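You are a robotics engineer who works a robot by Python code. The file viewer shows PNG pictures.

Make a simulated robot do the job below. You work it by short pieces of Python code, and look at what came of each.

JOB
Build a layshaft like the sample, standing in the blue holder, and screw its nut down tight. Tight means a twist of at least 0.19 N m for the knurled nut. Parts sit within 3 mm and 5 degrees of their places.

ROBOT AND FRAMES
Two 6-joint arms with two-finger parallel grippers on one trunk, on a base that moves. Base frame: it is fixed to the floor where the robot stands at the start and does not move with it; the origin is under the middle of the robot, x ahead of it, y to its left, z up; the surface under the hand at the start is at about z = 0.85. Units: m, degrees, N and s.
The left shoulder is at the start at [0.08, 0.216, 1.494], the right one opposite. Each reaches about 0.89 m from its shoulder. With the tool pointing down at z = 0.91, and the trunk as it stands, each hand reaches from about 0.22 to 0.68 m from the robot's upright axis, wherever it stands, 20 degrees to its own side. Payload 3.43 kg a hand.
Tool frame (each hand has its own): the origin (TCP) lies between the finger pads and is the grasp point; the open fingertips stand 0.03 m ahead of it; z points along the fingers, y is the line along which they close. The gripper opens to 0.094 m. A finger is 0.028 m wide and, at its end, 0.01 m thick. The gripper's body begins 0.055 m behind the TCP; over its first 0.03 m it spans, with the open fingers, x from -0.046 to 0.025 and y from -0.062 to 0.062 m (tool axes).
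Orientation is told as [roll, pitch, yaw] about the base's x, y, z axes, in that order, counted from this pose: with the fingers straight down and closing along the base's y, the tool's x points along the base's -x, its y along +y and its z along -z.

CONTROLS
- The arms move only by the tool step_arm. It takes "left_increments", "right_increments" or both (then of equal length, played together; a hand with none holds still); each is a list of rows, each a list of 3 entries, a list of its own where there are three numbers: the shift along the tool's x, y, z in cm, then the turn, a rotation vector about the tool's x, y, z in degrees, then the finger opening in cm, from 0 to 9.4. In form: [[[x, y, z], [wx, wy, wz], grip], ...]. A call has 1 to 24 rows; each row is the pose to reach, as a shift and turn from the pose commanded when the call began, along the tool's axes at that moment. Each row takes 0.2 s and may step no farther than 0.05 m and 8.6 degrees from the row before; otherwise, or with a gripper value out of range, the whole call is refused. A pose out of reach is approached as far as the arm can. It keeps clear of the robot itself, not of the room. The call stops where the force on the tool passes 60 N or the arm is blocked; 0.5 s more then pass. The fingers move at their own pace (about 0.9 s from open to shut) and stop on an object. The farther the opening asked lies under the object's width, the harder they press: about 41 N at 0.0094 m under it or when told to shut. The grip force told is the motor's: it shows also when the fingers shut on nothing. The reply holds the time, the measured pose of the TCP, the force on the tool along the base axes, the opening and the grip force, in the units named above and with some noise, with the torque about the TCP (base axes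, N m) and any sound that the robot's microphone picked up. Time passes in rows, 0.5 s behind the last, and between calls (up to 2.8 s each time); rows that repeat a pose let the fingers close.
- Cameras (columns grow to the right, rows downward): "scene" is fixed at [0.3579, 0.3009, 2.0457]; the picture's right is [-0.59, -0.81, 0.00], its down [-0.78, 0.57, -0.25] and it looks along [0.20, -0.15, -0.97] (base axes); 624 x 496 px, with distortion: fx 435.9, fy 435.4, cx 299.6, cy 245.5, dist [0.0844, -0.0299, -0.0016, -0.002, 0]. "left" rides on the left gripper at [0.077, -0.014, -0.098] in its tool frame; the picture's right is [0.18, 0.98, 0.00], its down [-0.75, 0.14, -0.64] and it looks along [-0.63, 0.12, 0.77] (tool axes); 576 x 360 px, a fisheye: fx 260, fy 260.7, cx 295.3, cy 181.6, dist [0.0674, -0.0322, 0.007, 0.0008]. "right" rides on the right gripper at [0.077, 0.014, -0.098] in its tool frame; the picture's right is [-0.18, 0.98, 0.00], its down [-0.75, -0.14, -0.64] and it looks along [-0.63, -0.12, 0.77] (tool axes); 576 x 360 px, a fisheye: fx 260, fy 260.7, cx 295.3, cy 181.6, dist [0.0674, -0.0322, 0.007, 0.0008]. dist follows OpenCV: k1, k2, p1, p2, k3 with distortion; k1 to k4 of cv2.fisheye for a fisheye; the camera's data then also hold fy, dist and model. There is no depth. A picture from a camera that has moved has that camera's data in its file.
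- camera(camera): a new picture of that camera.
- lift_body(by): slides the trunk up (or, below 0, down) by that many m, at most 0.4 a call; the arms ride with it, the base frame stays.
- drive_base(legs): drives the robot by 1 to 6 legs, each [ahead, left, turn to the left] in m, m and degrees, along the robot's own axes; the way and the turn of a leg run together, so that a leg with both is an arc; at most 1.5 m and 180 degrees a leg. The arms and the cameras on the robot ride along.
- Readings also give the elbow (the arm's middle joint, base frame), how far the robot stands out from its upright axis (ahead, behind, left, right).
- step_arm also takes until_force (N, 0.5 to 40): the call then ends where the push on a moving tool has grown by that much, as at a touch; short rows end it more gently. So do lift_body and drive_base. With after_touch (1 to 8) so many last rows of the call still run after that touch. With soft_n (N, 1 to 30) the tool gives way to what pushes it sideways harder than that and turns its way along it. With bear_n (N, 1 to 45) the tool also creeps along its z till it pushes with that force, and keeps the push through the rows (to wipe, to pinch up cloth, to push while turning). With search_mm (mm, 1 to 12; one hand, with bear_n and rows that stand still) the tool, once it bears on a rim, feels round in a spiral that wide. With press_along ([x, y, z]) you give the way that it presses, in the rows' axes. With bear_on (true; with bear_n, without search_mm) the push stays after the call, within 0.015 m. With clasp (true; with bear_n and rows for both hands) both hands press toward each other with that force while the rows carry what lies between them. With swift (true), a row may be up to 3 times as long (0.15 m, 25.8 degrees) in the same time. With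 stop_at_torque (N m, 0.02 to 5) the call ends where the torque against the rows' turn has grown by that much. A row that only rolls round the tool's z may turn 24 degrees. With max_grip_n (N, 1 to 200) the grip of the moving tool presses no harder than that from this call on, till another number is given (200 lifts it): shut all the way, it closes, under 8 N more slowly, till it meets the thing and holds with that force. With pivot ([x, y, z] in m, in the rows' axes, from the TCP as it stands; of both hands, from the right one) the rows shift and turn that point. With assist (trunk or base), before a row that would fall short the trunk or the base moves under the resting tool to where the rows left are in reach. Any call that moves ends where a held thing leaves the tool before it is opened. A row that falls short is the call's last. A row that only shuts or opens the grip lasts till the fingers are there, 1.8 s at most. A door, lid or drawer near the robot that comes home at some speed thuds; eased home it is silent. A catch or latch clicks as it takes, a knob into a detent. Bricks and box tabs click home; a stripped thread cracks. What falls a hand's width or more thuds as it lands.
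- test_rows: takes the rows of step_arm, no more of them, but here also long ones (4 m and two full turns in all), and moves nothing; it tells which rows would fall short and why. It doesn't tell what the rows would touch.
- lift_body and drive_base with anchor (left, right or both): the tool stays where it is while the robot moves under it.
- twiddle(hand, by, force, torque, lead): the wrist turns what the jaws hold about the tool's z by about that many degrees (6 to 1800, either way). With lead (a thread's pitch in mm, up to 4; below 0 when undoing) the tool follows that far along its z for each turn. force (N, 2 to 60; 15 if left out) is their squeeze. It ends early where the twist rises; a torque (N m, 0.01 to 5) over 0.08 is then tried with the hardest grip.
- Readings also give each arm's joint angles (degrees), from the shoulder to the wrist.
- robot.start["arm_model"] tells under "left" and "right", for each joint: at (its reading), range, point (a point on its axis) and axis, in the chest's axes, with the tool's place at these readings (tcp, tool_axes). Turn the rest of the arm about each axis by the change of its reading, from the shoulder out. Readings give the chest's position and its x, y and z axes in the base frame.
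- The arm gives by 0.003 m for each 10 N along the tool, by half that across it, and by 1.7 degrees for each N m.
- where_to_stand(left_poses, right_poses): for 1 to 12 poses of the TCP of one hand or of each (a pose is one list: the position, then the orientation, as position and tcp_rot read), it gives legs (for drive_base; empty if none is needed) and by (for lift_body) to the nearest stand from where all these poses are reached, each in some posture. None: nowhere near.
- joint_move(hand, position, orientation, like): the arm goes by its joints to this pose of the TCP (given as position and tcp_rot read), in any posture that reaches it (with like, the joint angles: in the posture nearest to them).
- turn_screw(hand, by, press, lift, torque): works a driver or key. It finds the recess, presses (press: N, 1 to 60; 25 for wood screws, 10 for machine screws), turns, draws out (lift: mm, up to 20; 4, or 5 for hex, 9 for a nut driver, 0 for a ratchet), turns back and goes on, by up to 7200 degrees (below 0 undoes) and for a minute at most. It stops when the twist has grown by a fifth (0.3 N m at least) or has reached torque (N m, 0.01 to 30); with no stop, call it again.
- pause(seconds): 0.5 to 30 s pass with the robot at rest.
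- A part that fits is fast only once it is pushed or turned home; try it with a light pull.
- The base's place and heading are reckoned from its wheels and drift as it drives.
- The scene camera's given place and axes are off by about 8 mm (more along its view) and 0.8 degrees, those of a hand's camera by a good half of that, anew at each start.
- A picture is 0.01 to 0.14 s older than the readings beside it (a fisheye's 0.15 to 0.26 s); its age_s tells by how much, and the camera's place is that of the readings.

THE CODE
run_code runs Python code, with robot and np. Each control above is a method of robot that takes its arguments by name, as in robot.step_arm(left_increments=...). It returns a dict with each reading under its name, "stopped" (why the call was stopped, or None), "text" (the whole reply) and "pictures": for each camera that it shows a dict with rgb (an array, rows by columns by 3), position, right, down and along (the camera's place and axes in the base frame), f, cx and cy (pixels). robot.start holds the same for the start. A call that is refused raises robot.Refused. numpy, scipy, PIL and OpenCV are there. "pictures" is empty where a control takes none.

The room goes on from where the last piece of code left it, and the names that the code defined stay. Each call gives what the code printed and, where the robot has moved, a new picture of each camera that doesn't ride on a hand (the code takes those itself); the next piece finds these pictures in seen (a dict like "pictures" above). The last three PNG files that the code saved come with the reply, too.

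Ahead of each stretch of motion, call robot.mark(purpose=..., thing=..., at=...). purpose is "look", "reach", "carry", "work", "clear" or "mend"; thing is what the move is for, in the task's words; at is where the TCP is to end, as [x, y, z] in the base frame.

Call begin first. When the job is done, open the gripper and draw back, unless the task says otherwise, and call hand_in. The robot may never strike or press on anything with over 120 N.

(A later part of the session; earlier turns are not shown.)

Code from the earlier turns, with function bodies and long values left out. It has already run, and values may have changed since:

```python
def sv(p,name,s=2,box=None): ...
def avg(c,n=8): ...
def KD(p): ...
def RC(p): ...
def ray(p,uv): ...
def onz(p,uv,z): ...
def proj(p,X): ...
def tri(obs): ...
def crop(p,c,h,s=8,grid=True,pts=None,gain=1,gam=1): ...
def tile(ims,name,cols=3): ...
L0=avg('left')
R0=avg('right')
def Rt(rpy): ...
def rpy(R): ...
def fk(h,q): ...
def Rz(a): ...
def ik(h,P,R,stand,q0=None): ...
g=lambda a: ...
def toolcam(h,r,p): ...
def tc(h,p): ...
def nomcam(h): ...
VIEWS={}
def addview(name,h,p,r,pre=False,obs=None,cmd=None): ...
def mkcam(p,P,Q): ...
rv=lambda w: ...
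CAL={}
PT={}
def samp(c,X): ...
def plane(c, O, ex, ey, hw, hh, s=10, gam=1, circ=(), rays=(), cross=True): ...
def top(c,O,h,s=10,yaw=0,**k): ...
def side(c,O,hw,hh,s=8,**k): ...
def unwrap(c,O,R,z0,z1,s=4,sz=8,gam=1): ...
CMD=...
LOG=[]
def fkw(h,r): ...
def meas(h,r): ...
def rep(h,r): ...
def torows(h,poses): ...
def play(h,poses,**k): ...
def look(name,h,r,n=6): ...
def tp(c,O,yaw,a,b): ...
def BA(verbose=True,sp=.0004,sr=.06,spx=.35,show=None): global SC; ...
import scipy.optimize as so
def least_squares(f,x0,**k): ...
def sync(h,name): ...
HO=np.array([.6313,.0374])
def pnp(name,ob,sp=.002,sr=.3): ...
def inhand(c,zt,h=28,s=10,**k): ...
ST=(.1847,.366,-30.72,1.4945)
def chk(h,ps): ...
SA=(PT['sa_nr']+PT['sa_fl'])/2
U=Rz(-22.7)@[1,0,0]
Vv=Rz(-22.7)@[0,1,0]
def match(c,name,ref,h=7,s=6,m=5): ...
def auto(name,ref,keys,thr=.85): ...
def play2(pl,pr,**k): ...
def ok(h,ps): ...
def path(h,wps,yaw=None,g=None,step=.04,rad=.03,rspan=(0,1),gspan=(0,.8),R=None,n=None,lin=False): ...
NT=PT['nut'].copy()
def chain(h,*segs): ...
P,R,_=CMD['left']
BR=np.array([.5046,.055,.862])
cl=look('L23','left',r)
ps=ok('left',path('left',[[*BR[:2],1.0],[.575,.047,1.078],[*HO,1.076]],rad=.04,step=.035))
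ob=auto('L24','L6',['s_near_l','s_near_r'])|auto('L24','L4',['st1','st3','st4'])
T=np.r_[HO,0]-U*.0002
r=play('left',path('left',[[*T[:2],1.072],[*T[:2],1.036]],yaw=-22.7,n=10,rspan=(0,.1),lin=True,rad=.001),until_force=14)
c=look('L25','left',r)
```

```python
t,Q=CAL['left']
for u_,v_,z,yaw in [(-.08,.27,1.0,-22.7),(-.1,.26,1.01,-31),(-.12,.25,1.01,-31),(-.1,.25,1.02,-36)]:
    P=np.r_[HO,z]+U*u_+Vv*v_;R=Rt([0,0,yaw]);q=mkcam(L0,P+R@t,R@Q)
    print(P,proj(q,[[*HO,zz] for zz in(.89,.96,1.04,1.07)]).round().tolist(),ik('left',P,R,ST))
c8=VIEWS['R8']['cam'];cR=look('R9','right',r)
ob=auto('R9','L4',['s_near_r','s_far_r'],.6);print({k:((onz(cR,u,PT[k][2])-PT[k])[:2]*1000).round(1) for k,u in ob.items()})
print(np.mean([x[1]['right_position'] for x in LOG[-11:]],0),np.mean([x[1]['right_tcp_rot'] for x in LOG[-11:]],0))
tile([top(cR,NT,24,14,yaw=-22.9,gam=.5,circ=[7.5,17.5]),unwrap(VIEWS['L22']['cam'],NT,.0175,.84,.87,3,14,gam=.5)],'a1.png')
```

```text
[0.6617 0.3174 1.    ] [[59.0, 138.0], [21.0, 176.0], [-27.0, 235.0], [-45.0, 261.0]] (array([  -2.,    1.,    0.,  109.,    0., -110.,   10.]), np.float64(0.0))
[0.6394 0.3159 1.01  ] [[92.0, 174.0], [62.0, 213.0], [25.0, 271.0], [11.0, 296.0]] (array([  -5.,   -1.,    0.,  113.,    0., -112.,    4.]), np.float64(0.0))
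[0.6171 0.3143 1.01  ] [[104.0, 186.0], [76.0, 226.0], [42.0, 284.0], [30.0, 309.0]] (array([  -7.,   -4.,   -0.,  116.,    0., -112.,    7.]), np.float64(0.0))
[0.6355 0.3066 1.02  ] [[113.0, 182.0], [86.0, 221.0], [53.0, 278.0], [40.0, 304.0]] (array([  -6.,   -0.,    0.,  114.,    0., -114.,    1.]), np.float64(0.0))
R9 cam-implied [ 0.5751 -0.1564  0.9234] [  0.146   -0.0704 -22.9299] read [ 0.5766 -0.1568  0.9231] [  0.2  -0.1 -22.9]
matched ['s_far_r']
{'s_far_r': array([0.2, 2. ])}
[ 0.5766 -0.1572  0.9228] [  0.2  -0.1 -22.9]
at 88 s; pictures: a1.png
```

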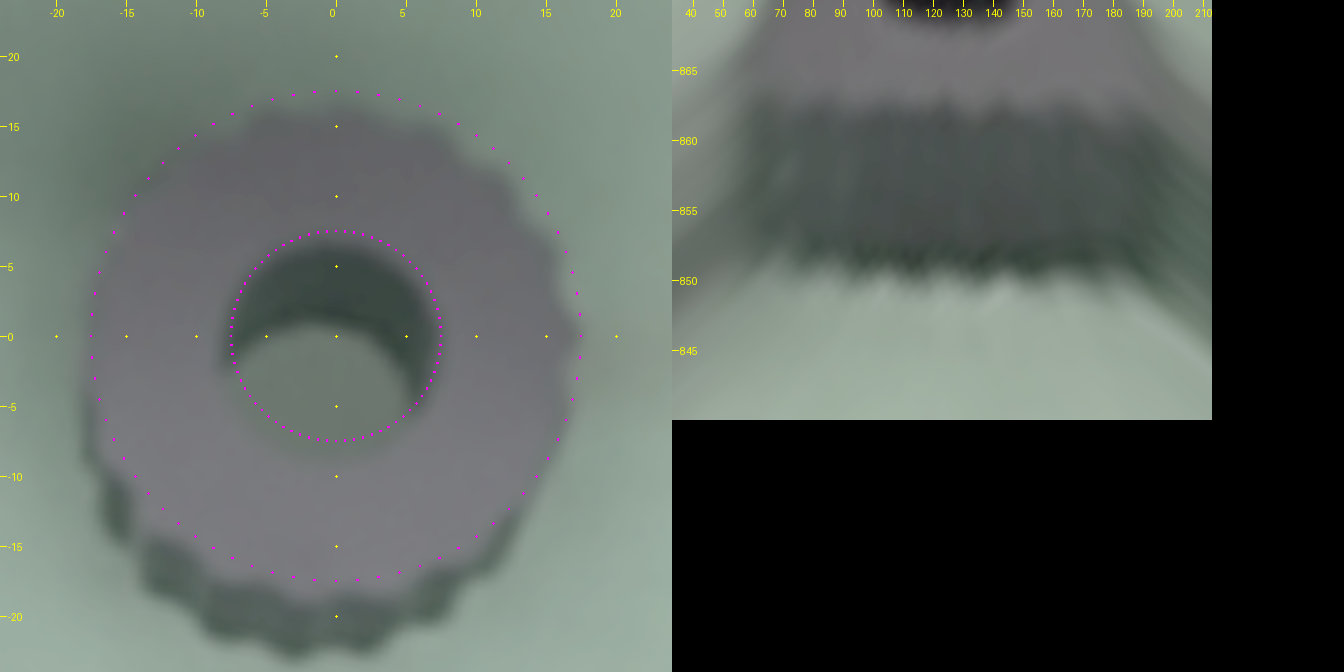

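```python
CMD['left'][0]=np.array([.6318,.0379,1.0435])
P,R,_=CMD['left'];CMD['left'][2]=5.6
robot.mark(purpose='clear',thing='bearing',at=[.6355,.31,1.01])
ps=[(P,R,5.6)]+path('left',[[P[0],P[1],1.074],[.662,.10,1.072],[.6355,.31,1.01]],yaw=-36,rspan=(.35,1),rad=.015,step=.03)
r=play('left',ok('left',ps))
cl=look('L26','left',r);sv(cl,'l.png')
CMD['right'][0]=np.array([.5763,-.157,.9229]);CMD['right'][1]=Rt([.15,-.07,-22.9])
NP=np.array([.5757,-.1564,.8822])
robot.mark(purpose='reach',thing='knurled nut',at=NP.tolist())
ps=path('right',[NP],yaw=-22.9,g=4.5,n=4)[:-1];ps+=[(NP,Rt([0,0,-22.9]),2.4)]
r=play('right',ps)
c=look('R10','right',r)
assert .031<r['right_opening']<.038
CMD['right'][0]=(CMD['right'][0]+c['P'])/2
tile([inhand(c,.0205,20,14,circ=[7.8,17.5],gam=.5),side(cl,[*HO,.96],60,85,5,gam=.7),side(VIEWS['L9']['cam'],[*SA[:2],1.0895],60,85,5,gam=.7)],'a1.png')
```

```text
elbow,wrist,roll [(71, -104, 38), (73, -105, 38), (76, -109, 37), (81, -111, 35), (84, -112, 32), (89, -113, 30), (94, -114, 26), (98, -114, 22), (102, -114, 18), (105, -114, 14), (108, -114, 10), (111, -113, 5), (112, -112, 2), (113, -112, 1), (113, -112, 0)]
every row is in reach
t=91.5 stop=None pos=[0.6355, 0.3096, 1.0102] rot=[0.0, 0.0, -35.9] fk=[0.6351 0.3111 1.0097] cmd=[0.6355 0.31   1.01  ] [  0.   0. -36.]
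  F=[-0.5, -1.1, 0.0] T=[0.0, 0.02, 0.0] open=0.0558 grip=0.1 q=[-6.0, -1.2, 0.0, 113.1, -0.1, -111.9, 0.7] chest=[0.1854, 0.3681, 1.4935]
   left joints allow a turn about the tool's z of [170.0, -170.0]
L26 cam-implied [0.6345 0.3089 1.01  ] [ -0.0635   0.0369 -35.8603] read [0.6355 0.3096 1.0102] [  0.    0.  -35.9]
t=93.2 stop=None pos=[0.5759, -0.1571, 0.8841] rot=[0.1, 0.1, -22.8] fk=[ 0.5771 -0.1565  0.883 ] cmd=[ 0.5757 -0.1564  0.8822] [  0.    0.  -22.9]
  F=[0.8, 0.0, 1.3] T=[0.03, -0.01, -0.01] open=0.0347 grip=40.9 q=[3.9, 33.7, 0.0, 40.0, 0.1, -73.8, -11.8] chest=[0.1858, 0.3682, 1.4935]
   right joints allow a turn about the tool's z of [180.0, -160.0]
R10 cam-implied [ 0.5751 -0.1573  0.8846] [  0.1867   0.0193 -23.0065] read [ 0.5759 -0.1571  0.8841] [  0.1   0.1 -22.8]
at 93 s; pictures: scene, l.png, a1.png
```

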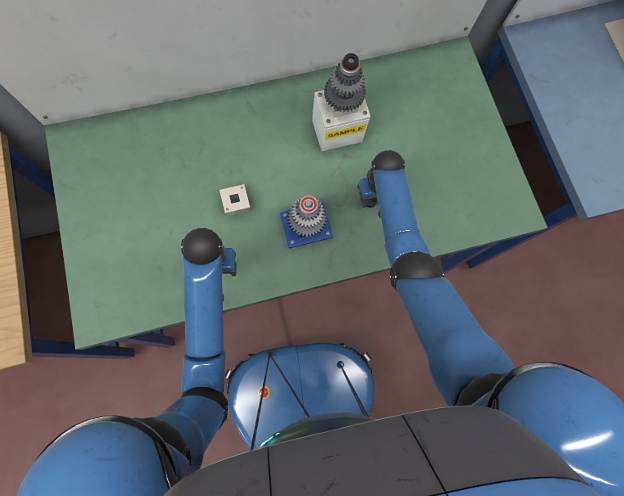

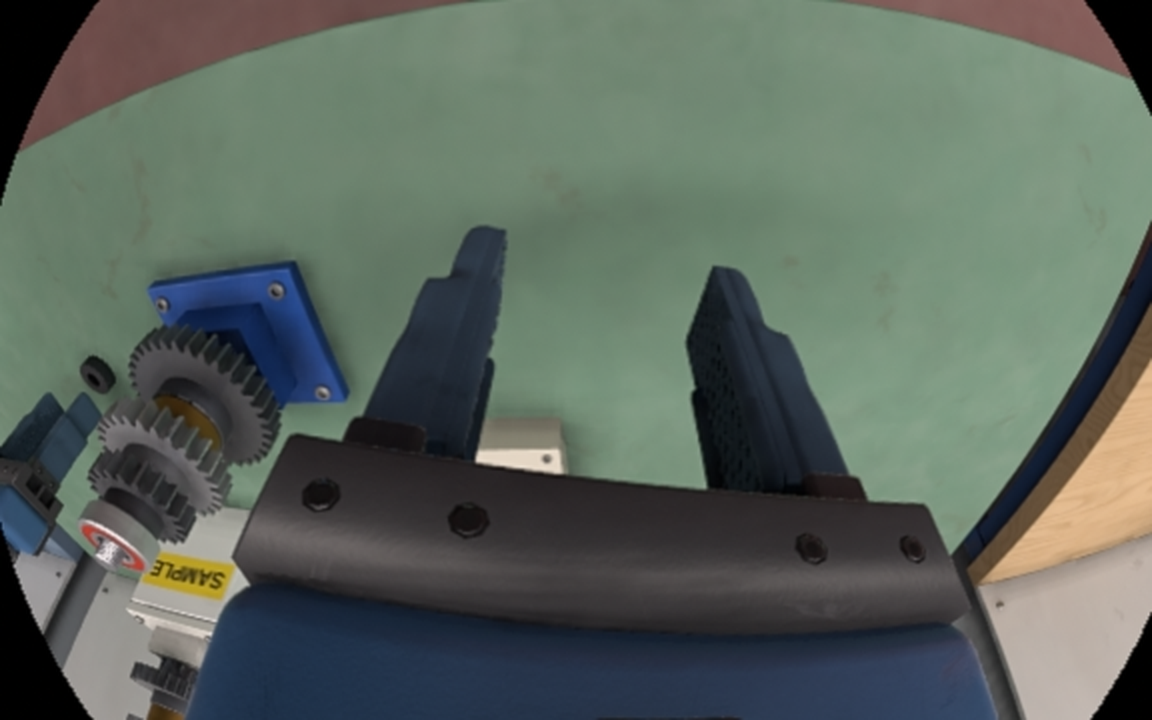

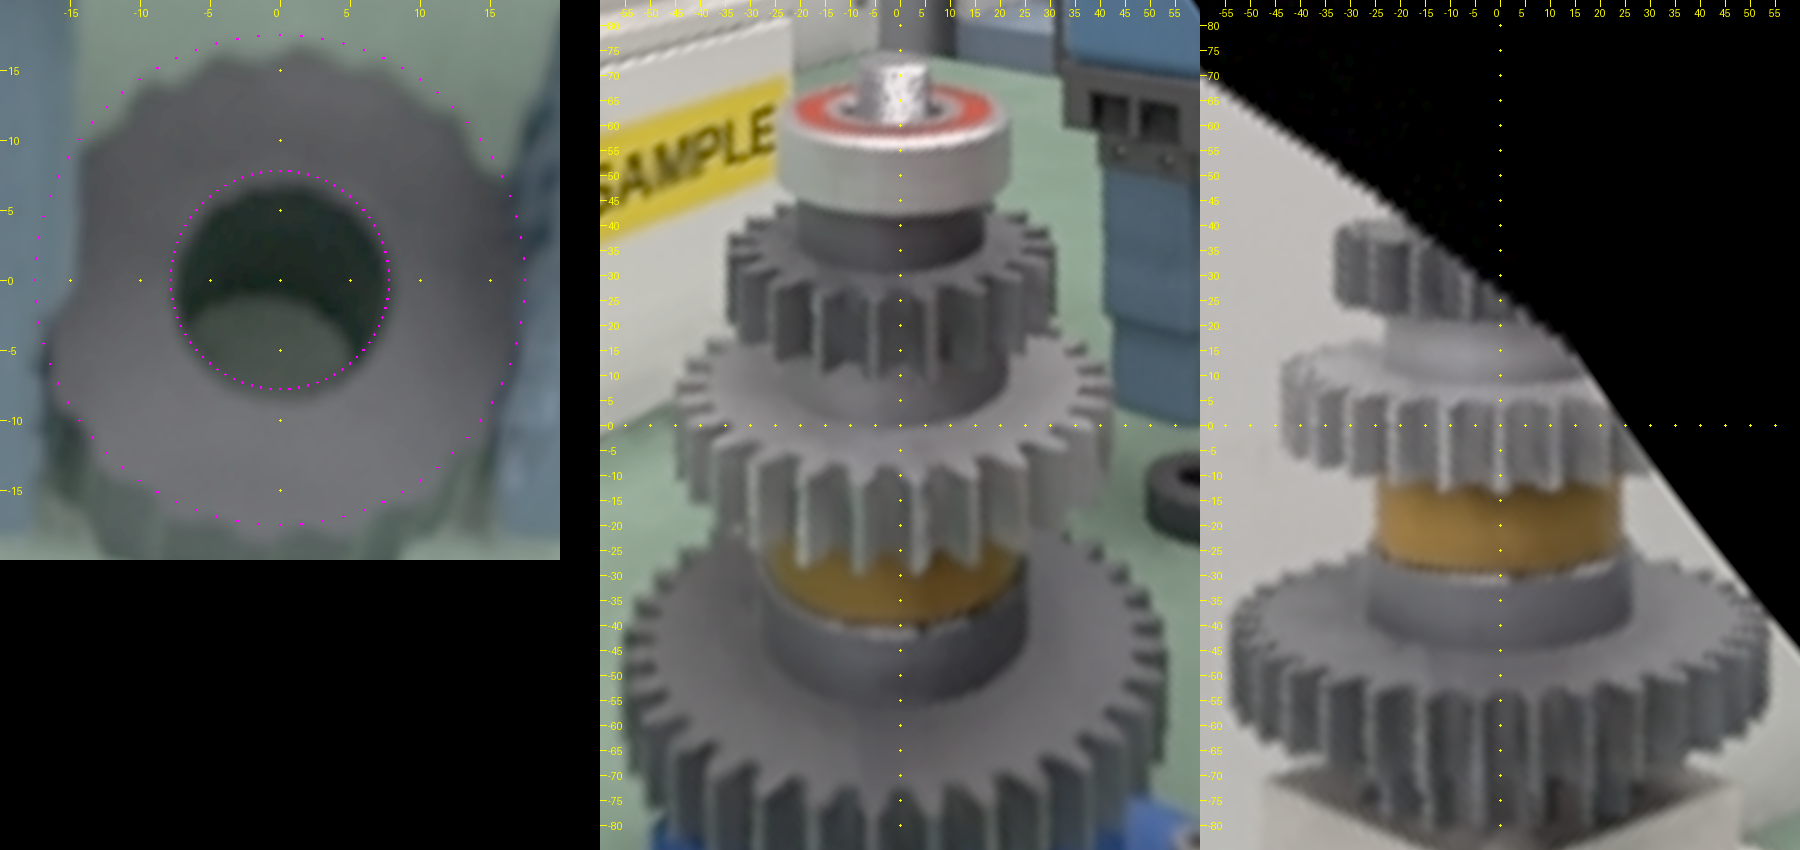

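```python
robot.mark(purpose='carry',thing='knurled nut',at=[*HO,1.066])
ps=ok('right',path('right',[[*NP[:2],.96],[.622,-.04,1.077],[*HO,1.075]],yaw=45,rad=.04,step=.03,rspan=(.05,.95)))
r=play('right',ps)
c=look('R11','right',r);sv(c,'r.png');cl=look('L27','left',r)
ob=auto('R11','L6',['s_near_l','s_near_r','s_far_r','s_far_l'],.75)
print({k:((onz(c,u,PT[k][2])-PT[k])[:2]*1000).round(1) for k,u in ob.items()})
tile([inhand(c,.022,20,14,circ=[7.8,17.5],gam=.5),top(c,[*HO,1.025],28,10,yaw=45,circ=[14.3,20,22.7],gam=.7),side(cl,[*HO,1.04],28,28,10,gam=.6)],'a1.png')
```

```text
elbow,wrist,roll [(45, -77, -12), (52, -82, -15), (59, -88, -22), (66, -94, -27), (71, -98, -32), (75, -102, -37), (78, -105, -41), (81, -108, -46), (84, -111, -50), (86, -113, -54), (87, -114, -57), (87, -114, -58), (88, -114, -57), (88, -114, -57)]
every row is in reach
t=96.1 stop=None pos=[0.6303, 0.0374, 1.0742] rot=[-0.2, -0.2, 45.0] fk=[0.6306 0.0387 1.0733] cmd=[0.6313 0.0374 1.075 ] [ 0.  0. 45.]
  F=[-0.3, 0.1, 0.3] T=[-0.02, -0.01, 0.02] open=0.0347 grip=41.5 q=[-18.7, 25.8, 0.0, 88.1, 0.1, -113.6, -56.9] chest=[0.1856, 0.3681, 1.4935]
   right joints allow a turn about the tool's z of [230.0, -110.0]
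R11 cam-implied [0.6307 0.0383 1.0729] [-0.1509 -0.2496 44.8251] read [0.6303 0.0374 1.0742] [-0.2 -0.2 45. ]
L27 cam-implied [0.6337 0.3096 1.0101] [  0.0762   0.1156 -35.8384] read [0.6358 0.3092 1.0102] [  0.1   0.  -35.9]
matched ['s_far_r']
{'s_far_r': array([0.5, 3.2])}
at 96 s; pictures: scene, r.png, a1.png
```

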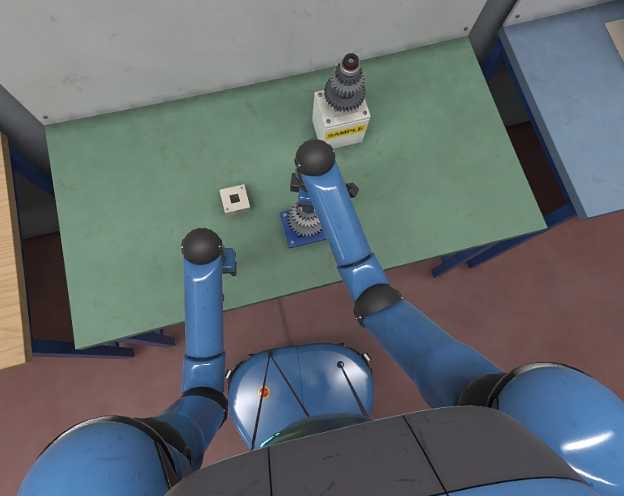

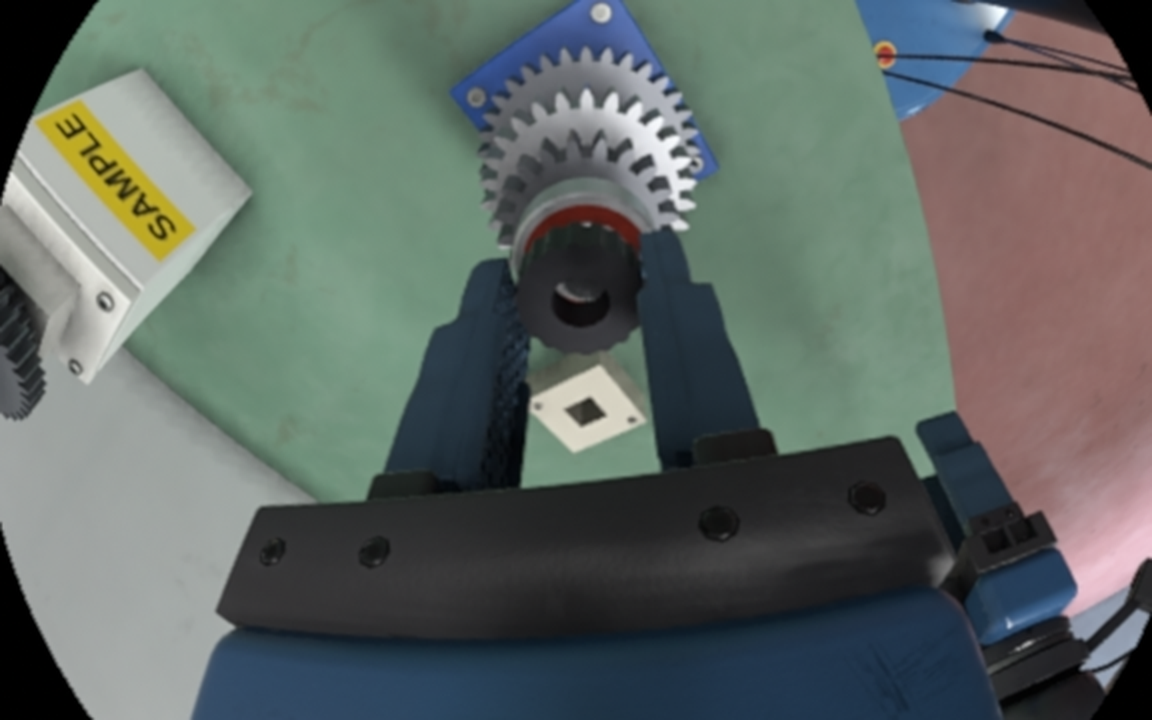

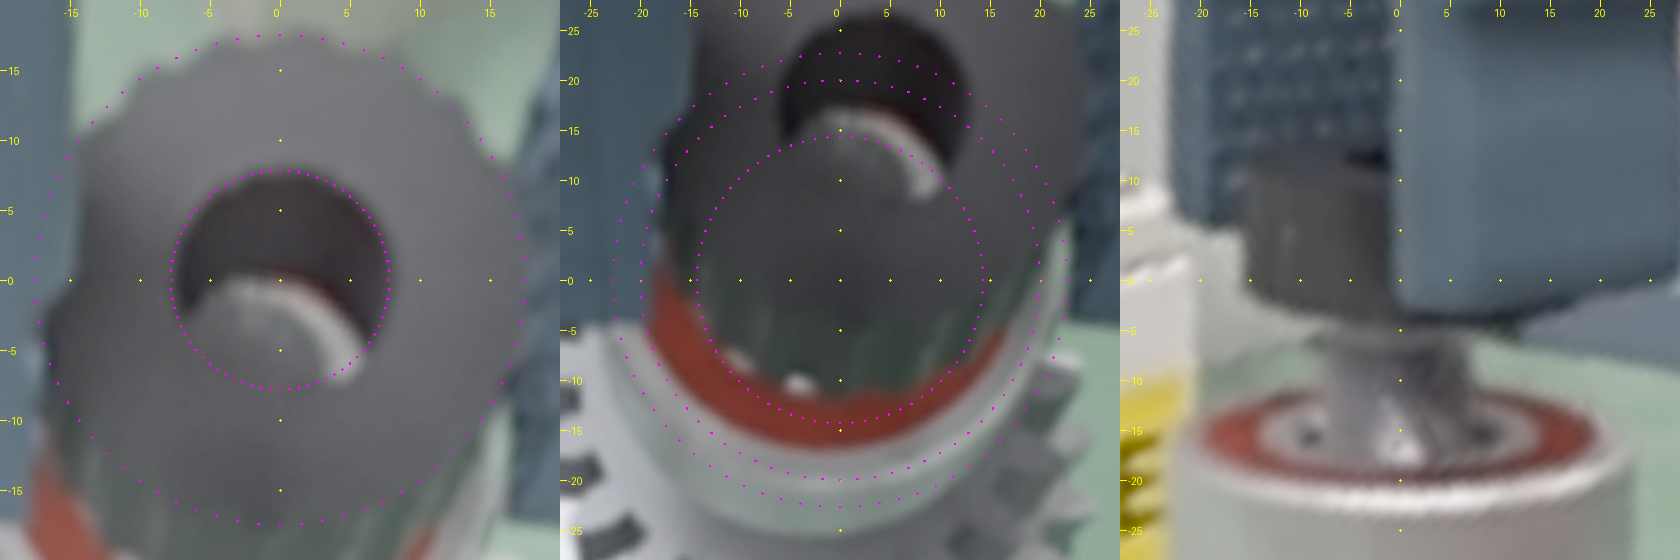

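```python
r=robot.pause(seconds=.5);rep('right',r)
c=look('R12','right',r);cl=look('L28','left',r)
ob=auto('R12','L6',['s_near_l','s_near_r','s_far_r','s_far_l'],.75)
print({k:((onz(c,u,PT[k][2])-PT[k])[:2]*1000).round(1) for k,u in ob.items()})
def redfit(c,yaw,z=1.0245,R=19.9,a0=125,a1=235):
    a=np.radians(np.arange(a0,a1,2.)+yaw);rr=np.arange(14,26,.05);pts=[]
    X=np.stack([HO[0]+np.cos(a)[:,None]*rr/1000,HO[1]+np.sin(a)[:,None]*rr/1000,np.full((len(a),len(rr)),z)],-1)
    im=samp(c,X).astype(float);red=(im[...,0]-im[...,1])/(im[...,0]+im[...,1]+5)
    for i in range(len(a)):
        j=red[i].argmax()
        if red[i,j]<.25:continue
        gch=im[i,:,1];hi=gch[j:j+110].max();k=j+np.argmax(gch[j:]>(gch[j]+hi)/2);pts.append([rr[k]*np.cos(a[i]),rr[k]*np.sin(a[i])])
    pts=np.array(pts);s=so.least_squares(lambda x:np.linalg.norm(pts-x,axis=1)-R,[0,0],loss='soft_l1',f_scale=.2)
    return s.x.round(2),len(pts),s.fun.std().round(2)
print(redfit(VIEWS['R11']['cam'],45),redfit(c,45),redfit(VIEWS['L25']['cam'],-22.7),c['P'])
tile([top(c,[*HO,1.0245],28,10,yaw=45,circ=[14.3,20,22.7],gam=.7),side(cl,[*HO,1.04],28,28,10,gam=.6)],'a1.png')
```

```text
t=96.6 stop=None pos=[0.6304, 0.037, 1.0741] rot=[-0.2, -0.2, 45.0] fk=[0.6305 0.038  1.0733] cmd=[0.6313 0.0374 1.075 ] [ 0.  0. 45.]
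  F=[-0.3, 0.7, -2.3] T=[-0.02, -0.02, -0.02] open=0.0347 grip=41.0 q=[-18.6, 25.8, 0.0, 88.1, 0.1, -113.6, -56.9] chest=[0.1857, 0.3682, 1.4935]
   left_mean force [0.38, -0.08, -0.23]
   right_mean force [-0.07, -0.33, -1.05]
R12 cam-implied [0.6307 0.0379 1.0729] [-0.1349 -0.2602 44.7725] read [0.6304 0.037  1.0741] [-0.2 -0.2 45. ]
L28 cam-implied [0.6338 0.3097 1.0101] [  0.0714   0.1209 -35.8392] read [0.6358 0.3093 1.0101] [  0.1   0.  -35.9]
matched ['s_far_r']
{'s_far_r': array([0.7, 0.2])}
(array([1.25, 2.75]), 55, np.float64(0.08)) (array([ 1.31, -0.13]), 55, np.float64(0.15)) (array([1.26, 0.6 ]), 55, np.float64(0.08)) [0.6306 0.0375 1.0735]
at 97 s; pictures: scene, a1.png
```

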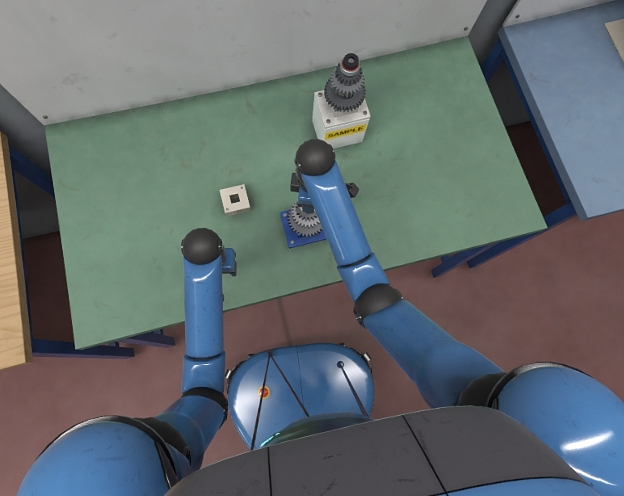

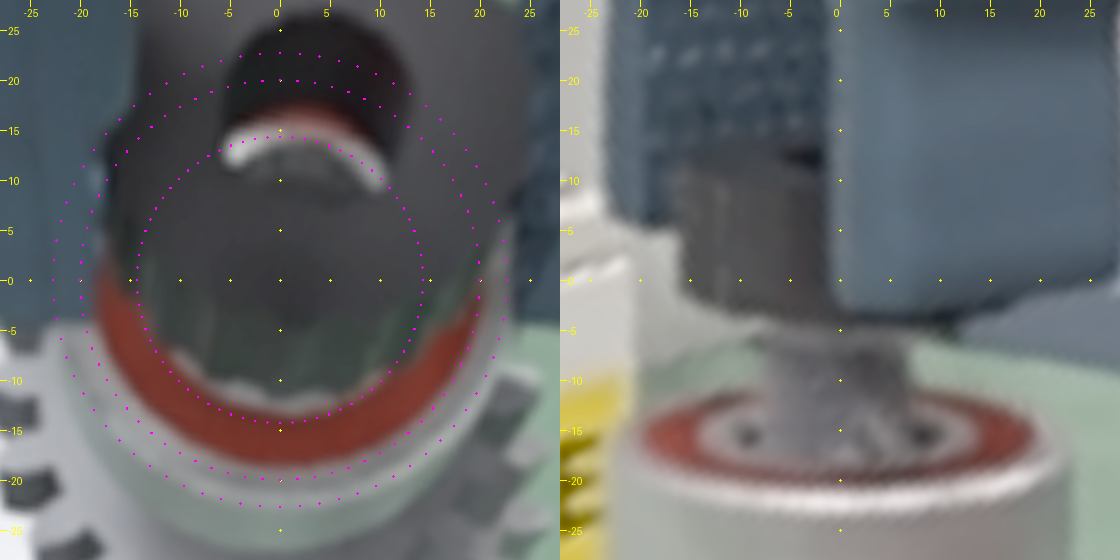

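```python
sync('right','R12')
TN=np.array([.6319,.0376])
robot.mark(purpose='carry',thing='knurled nut',at=[*TN,1.066])
r=play('right',path('right',[[*TN,1.0718],[*TN,1.061]],yaw=45,n=7,rspan=(0,.2),lin=True,rad=.0005),until_force=4)
c=look('R13','right',r);cl=look('L29','left',r)
print(redfit(c,45))
tile([inhand(c,.022,20,14,circ=[7.8,17.5],gam=.5),top(c,[*HO,1.0245],28,10,yaw=45,circ=[14.3,20,22.7],gam=.7),side(cl,[*HO,1.04],28,28,10,gam=.6)],'a1.png')
```

```text
t=98.5 stop=stopped in row 7 (right hand): the force on the tool changed by as much as was asked; the commanded pose now lies on the row's line, as far along as the tool got pos=[0.6324, 0.0375, 1.0667] rot=[0.1, 0.3, 45.2] fk=[0.6327 0.0387 1.0658] cmd=[0.6319 0.0376 1.061 ] [ 0.  0. 45.]
  F=[-0.3, 0.0, 1.1] T=[0.04, -0.03, 0.02] open=0.0347 grip=41.3 q=[-18.8, 26.1, 0.0, 86.2, -0.1, -112.5, -57.1] chest=[0.1853, 0.3684, 1.4934]
   right joints allow a turn about the tool's z of [230.0, -110.0]
   stopped in row 7 (right hand) the force on the tool changed by as much as was asked; the commanded pose now lies on the row's line, as far along as the tool got
R13 cam-implied [0.6318 0.0375 1.0666] [ 0.1104  0.1307 45.0971] read [0.6324 0.0375 1.0667] [ 0.1  0.3 45.2]
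L29 cam-implied [0.6341 0.3109 1.0101] [  0.1189   0.0202 -35.7858] read [0.6353 0.3097 1.0102] [  0.1   0.  -35.9]
(array([ 1.15, -1.3 ]), 55, np.float64(0.59))
at 99 s; pictures: scene, a1.png
```

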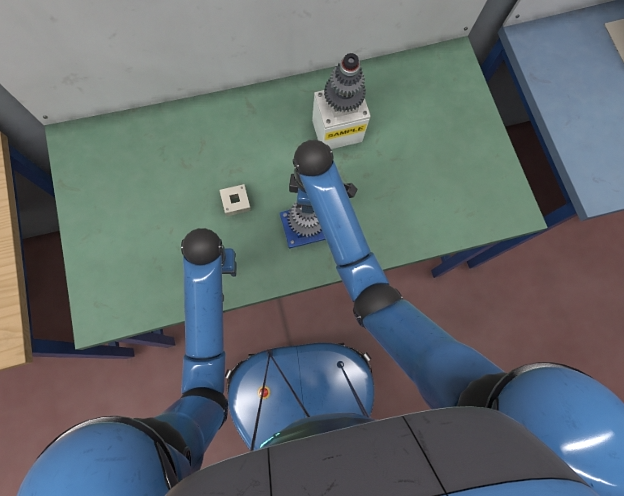

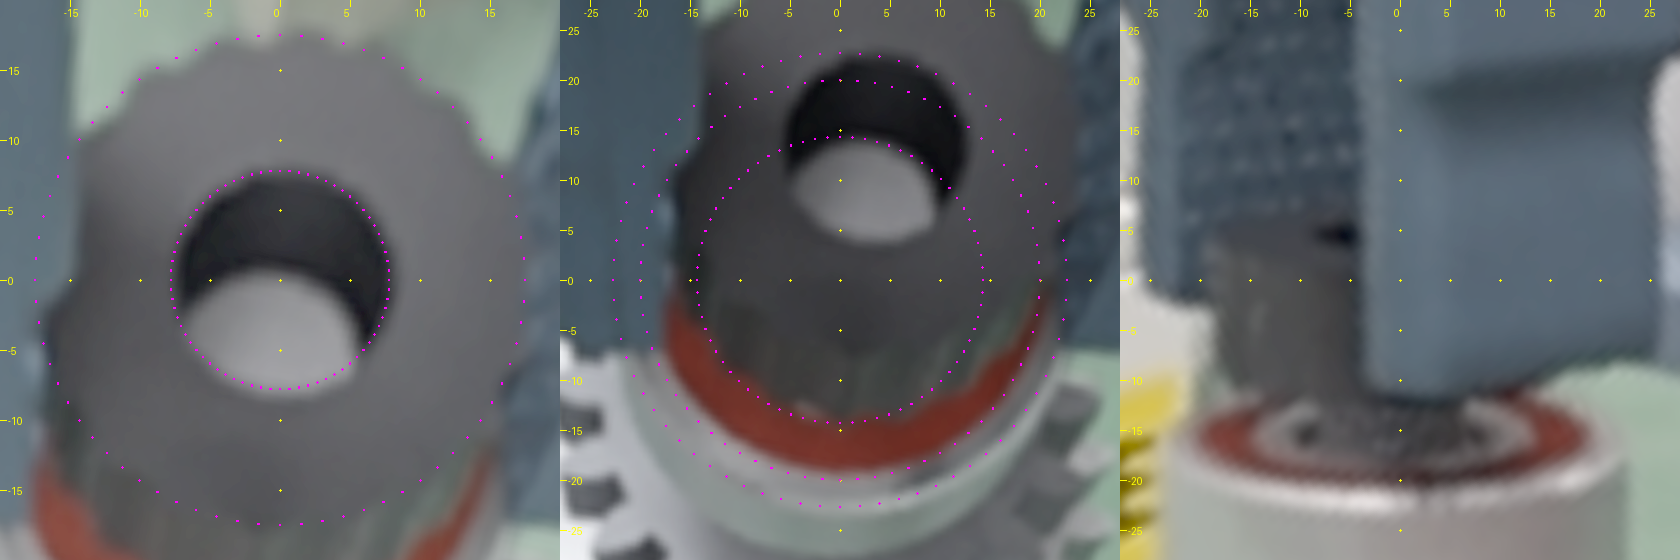

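```python
robot.mark(purpose='work',thing='knurled nut',at=[*TN,1.0585])
rows=[[[0,0,0],[0,0,a],2.4] for a in (8,24,44,64,84,104,124,144,164,184,200,208)]
r=robot.step_arm(right_increments=rows,bear_n=5,stop_at_torque=.2);LOG.append(('right',r));rep('right',r)
c=look('R14','right',r);cl=look('L30','left',r);sv(c,'r.png')
tile([inhand(c,.022,20,14,circ=[7.8,17.5],gam=.5),top(c,[*HO,1.0245],28,10,yaw=rpy(c['R'])[2],circ=[14.3,20,22.7],gam=.7),side(cl,[*HO,1.04],28,28,10,gam=.6)],'a1.png')
```

```text
t=101.6 stop=None pos=[0.6317, 0.0378, 1.0657] rot=[0.0, -0.3, -162.9] fk=[0.6315 0.0367 1.0653] cmd=[0.6324 0.0375 1.0667] [ 0.1  0.3 45.2]
  F=[-2.9, 0.3, 2.3] T=[0.02, 0.04, 0.04] open=0.0346 grip=40.9 q=[-18.8, 26.1, 0.0, 86.0, -0.1, -112.4, 150.9] chest=[0.1839, 0.3664, 1.4936]
   right joints allow a turn about the tool's z of [20.0, -320.0]
R14 cam-implied [0.6311 0.0373 1.0661] [  -0.0478   -0.242  -162.9283] read [0.6317 0.0378 1.0657] [  -0.    -0.3 -162.9]
L30 cam-implied [0.6338 0.3105 1.0106] [  0.1427  -0.0177 -35.7813] read [0.6335 0.3083 1.0109] [  0.1   0.  -35.9]
at 102 s; pictures: scene, r.png, a1.png
```

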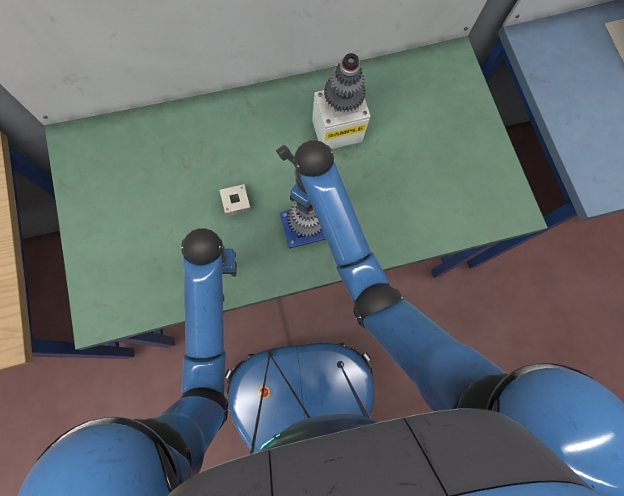

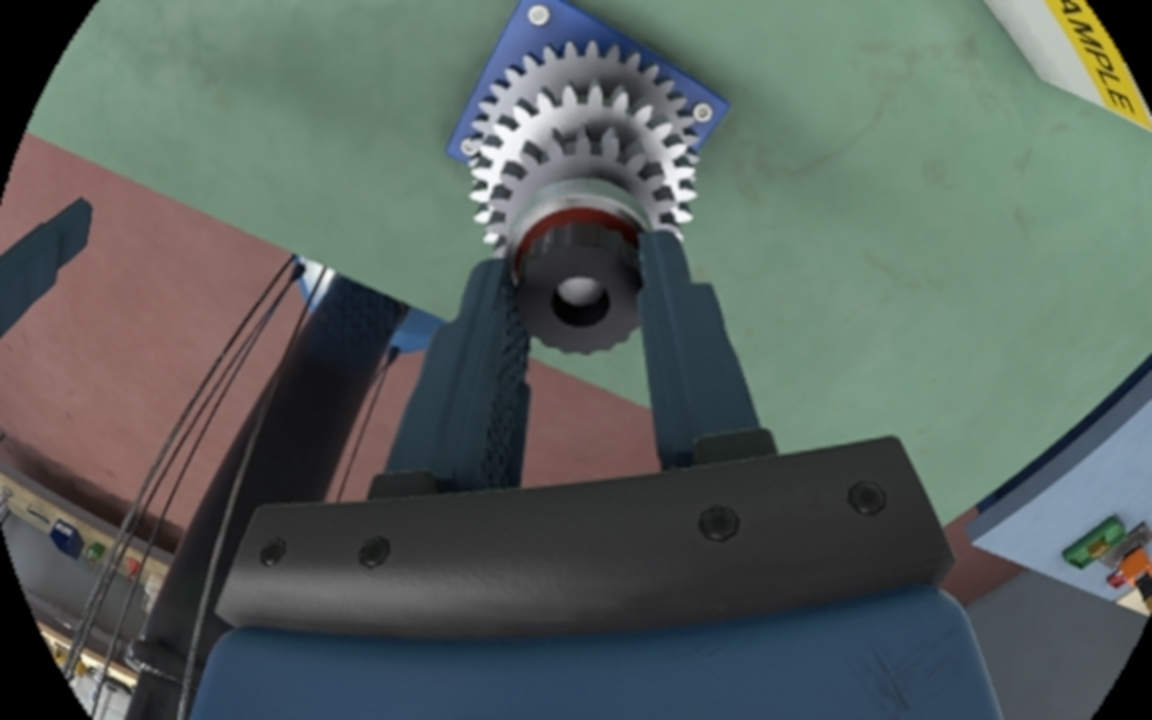

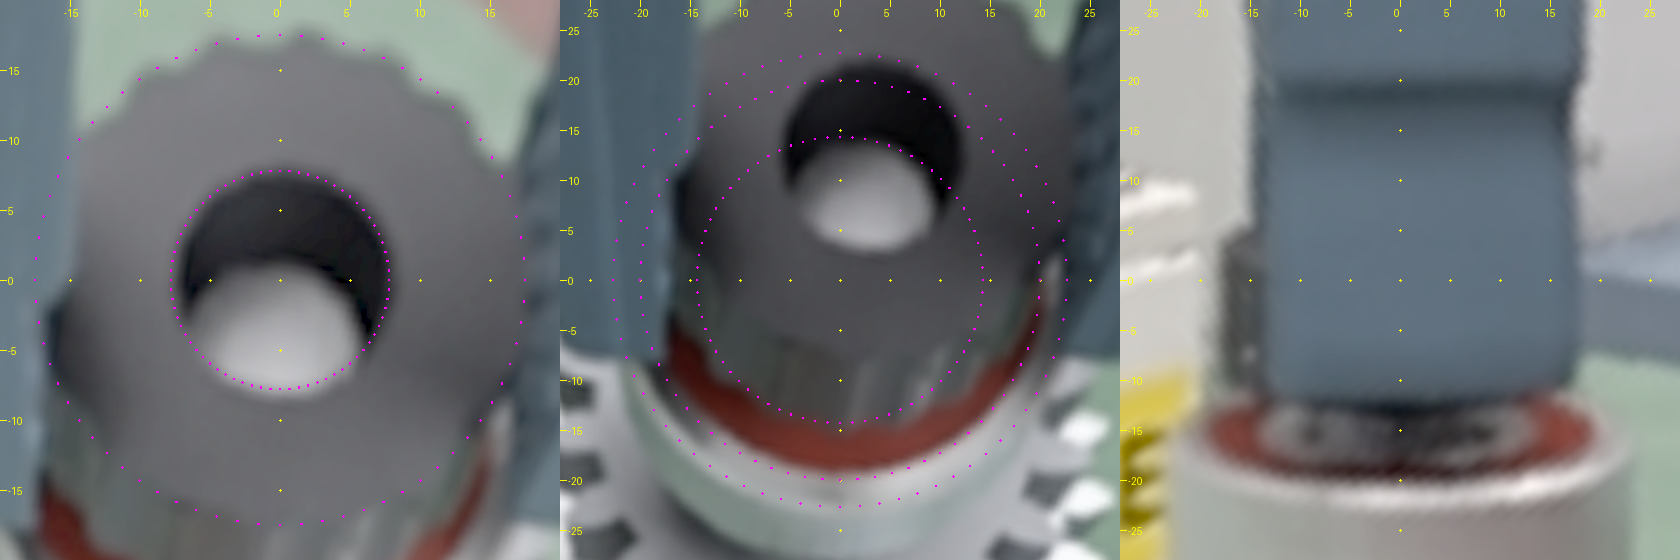

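```python
robot.mark(purpose='work',thing='knurled nut',at=[*TN,1.0585])
rows=[[[0,0,0],[0,0,0],4.3]]+[[[0,0,-.1],[0,0,-a],4.3] for a in (8,31,54,77,100,123,146,169,186,193)]
r=robot.step_arm(right_increments=rows);rep('right',r)
cl=look('L31','left',r)
r=robot.twiddle(hand='right',by=1500,force=15,torque=.3,lead=2);rep('right',r);print(r['text'])
c=look('R15','right',r);cl2=look('L32','left',r);sv(c,'r.png')
tile([side(cl,[*HO,1.04],28,28,10,gam=.6),side(cl2,[*HO,1.04],28,28,10,gam=.6),top(c,[*HO,1.0365],28,10,yaw=rpy(c['R'])[2],circ=[7.8,17.5],gam=.6)],'a1.png')
```

```text
t=105.5 stop=None pos=[0.6321, 0.0388, 1.0646] rot=[-0.1, 0.3, 30.2] fk=[0.6325 0.0393 1.0654] cmd=[0.6324 0.0375 1.0667] [ 0.1  0.3 45.2]
  F=[-0.3, 0.6, 0.2] T=[0.0, 0.0, 0.03] open=0.0428 grip=0.0 q=[-19.0, 26.0, 0.0, 86.2, -0.3, -112.3, -42.1] chest=[0.185, 0.3679, 1.494]
   right joints allow a turn about the tool's z of [210.0, -130.0]
L31 cam-implied [0.6347 0.3083 1.0108] [  0.1859  -0.1222 -35.8562] read [0.6365 0.3093 1.0103] [  0.1   0.  -35.9]
t=165.8 stop=the twist at the wrist rose to the torque asked for pos=[0.6313, 0.0364, 1.0592] rot=[-0.8, 0.3, -49.8] fk=[0.6319 0.0378 1.0584] cmd=[0.6324 0.0375 1.0667] [ 0.1  0.3 45.2]
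  F=[0.0, -1.2, 0.1] T=[0.0, 0.0, -0.01] open=0.0533 grip=0.1 q=[-18.9, 26.0, 0.0, 84.9, -0.5, -111.6, 37.9] chest=[0.185, 0.3679, 1.494]
   left_mean force [-0.18, 0.04, -0.07]
   right_mean force [0.38, -0.02, 0.46]
   fingers rolled 1219.0
   strokes 9
clock: 165.8
left_position: [0.6366, 0.3093, 1.0103]
left_tcp_rot: [0.1, 0.0, -35.9]
left_contact_force: [0.3, -0.1, -0.4]
left_mean force: [-0.18, 0.04, -0.07]
left_wrist_torque: [0.0, -0.03, 0.0]
left_opening: 0.0558
left_finger_force: 0.1
left_joint angles: [-6.1, -1.1, 0.0, 113.0, -0.1, -111.9, 0.9]
left_elbow: [0.3891, 0.4964, 1.1317]
right_position: [0.6313, 0.0364, 1.0592]
right_tcp_rot: [-0.8, 0.3, -49.8]
right_contact_force: [0.0, -1.2, 0.1]
right_mean force: [0.38, -0.02, 0.46]
right_wrist_torque: [0.0, 0.0, -0.01]
right_opening: 0.0533
right_finger_force: 0.1
right_joint angles: [-18.9, 26.0, 0.0, 84.9, -0.5, -111.6, 37.9]
right_elbow: [0.3299, 0.1003, 1.1854]
trunk travel left (down, up): [-0.826, 0.014]
robot x, y, heading: [0.1846, 0.3664, -31.0]
stands out: [0.604, 0.36, 0.369, 0.322]
chest position: [0.185, 0.3679, 1.494]
chest axes: [[0.8597, -0.5108, -0.0003], [0.5108, 0.8597, -0.0001], [0.0003, -0.0001, 1.0]]
fingers rolled: 1219.0
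strokes: 9
stopped: the twist at the wrist rose to the torque asked for
R15 cam-implied [0.6321 0.0382 1.0583] [ -0.7353   0.2393 -49.9129] read [0.6313 0.0364 1.0592] [ -0.8   0.3 -49.8]
L32 cam-implied [0.6347 0.3084 1.0108] [  0.1829  -0.1196 -35.8507] read [0.6366 0.3093 1.0103] [  0.1   0.  -35.9]
at 166 s; pictures: scene, r.png, a1.png
```

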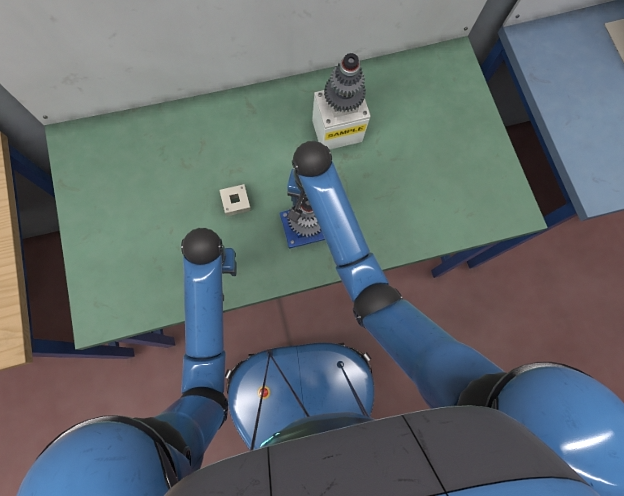

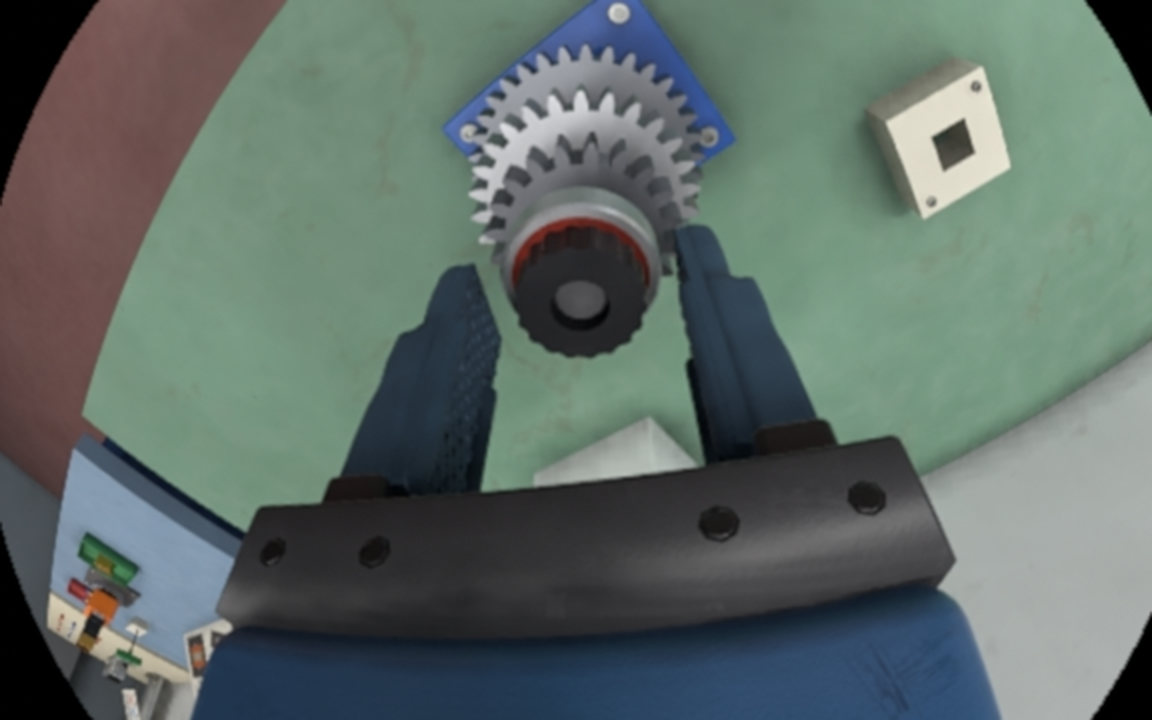

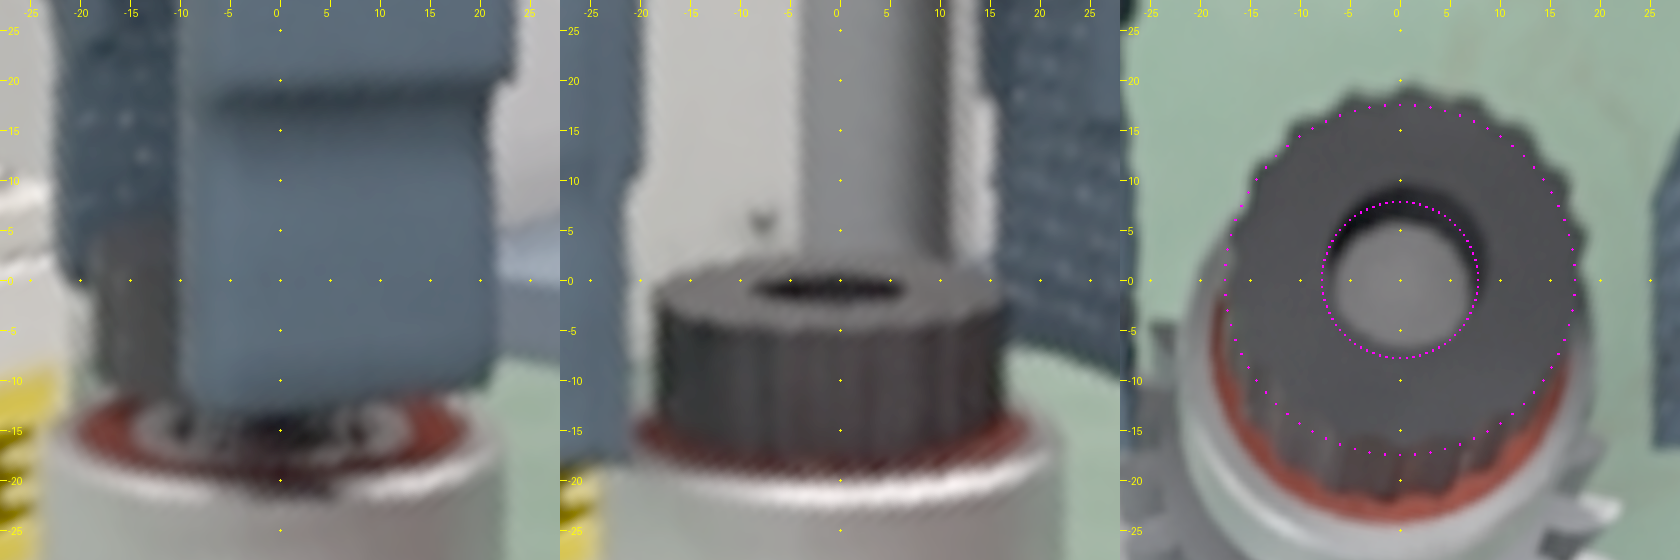

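```python
sync('right','R15');CMD['right'][2]=5.3
P,R,_=CMD['right'];t,Q=CAL['right']
E=np.array([.565,-.15,1.078]);best=None
for yaw in(-55,-60,-65,-70):
    Re=Rt([0,-10,yaw]);q=mkcam(R0,E+Re@t,Re@Q);uv=proj(q,[[*SA[:2],z] for z in(1.11,1.17)]);print(yaw,uv.round().tolist())
    if best is None or abs(uv[1,0]-525)<best[0]:best=(abs(uv[1,0]-525),Re)
robot.mark(purpose='clear',thing='knurled nut',at=E.tolist())
ps=ok('right',path('right',[[P[0],P[1],1.079],[.615,-.03,1.079],E],R=best[1],rspan=(.3,1),rad=.01,step=.025))
r=play('right',ps)
c=look('R16','right',r);cl=look('L33','left',r);sv(c,'r.png')
S2=avg('scene',10);SC2=dict(SC);SC2['rgb']=S2['rgb']
tile([side(cl,[*HO,.975],60,75,6,gam=.7),side(c,[*SA[:2],.975+.1295],60,75,6,gam=.7)],'a1.png')
tile([top(SC2,[*HO,1.037],30,9,gam=.7),top(SC2,[*SA[:2],1.1665],30,9,gam=.7)],'a2.png')
```

```text
-55 [[470.0, 295.0], [483.0, 346.0]]
-60 [[488.0, 287.0], [503.0, 339.0]]
-65 [[506.0, 279.0], [522.0, 332.0]]
-70 [[524.0, 269.0], [542.0, 324.0]]
elbow,wrist,roll [(86, -113, 38), (87, -115, 37), (87, -115, 34), (87, -114, 32), (89, -113, 32), (90, -112, 32), (91, -111, 31), (91, -110, 31), (92, -108, 31), (92, -107, 31), (92, -107, 31), (92, -107, 31)]
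every row is in reach
t=168.4 stop=None pos=[0.5656, -0.1497, 1.0773] rot=[-0.2, -9.9, -65.0] fk=[ 0.5657 -0.1491  1.0779] cmd=[ 0.565 -0.15   1.078] [  0. -10. -65.]
  F=[-0.5, -0.3, 0.7] T=[0.01, -0.02, -0.03] open=0.0533 grip=0.0 q=[1.7, 23.8, 0.0, 91.5, -5.6, -106.9, 30.5] chest=[0.1849, 0.3681, 1.494]
   right joints allow a turn about the tool's z of [140.0, -200.0]
R16 cam-implied [ 0.5655 -0.1491  1.0783] [ -0.1592  -9.8165 -65.097 ] read [ 0.5656 -0.1497  1.0773] [ -0.2  -9.9 -65. ]
L33 cam-implied [0.6346 0.3085 1.0108] [  0.1818  -0.1308 -35.8551] read [0.6365 0.3094 1.0103] [  0.1   0.  -35.9]
at 168 s; pictures: scene, r.png, a1.png, a2.png
```

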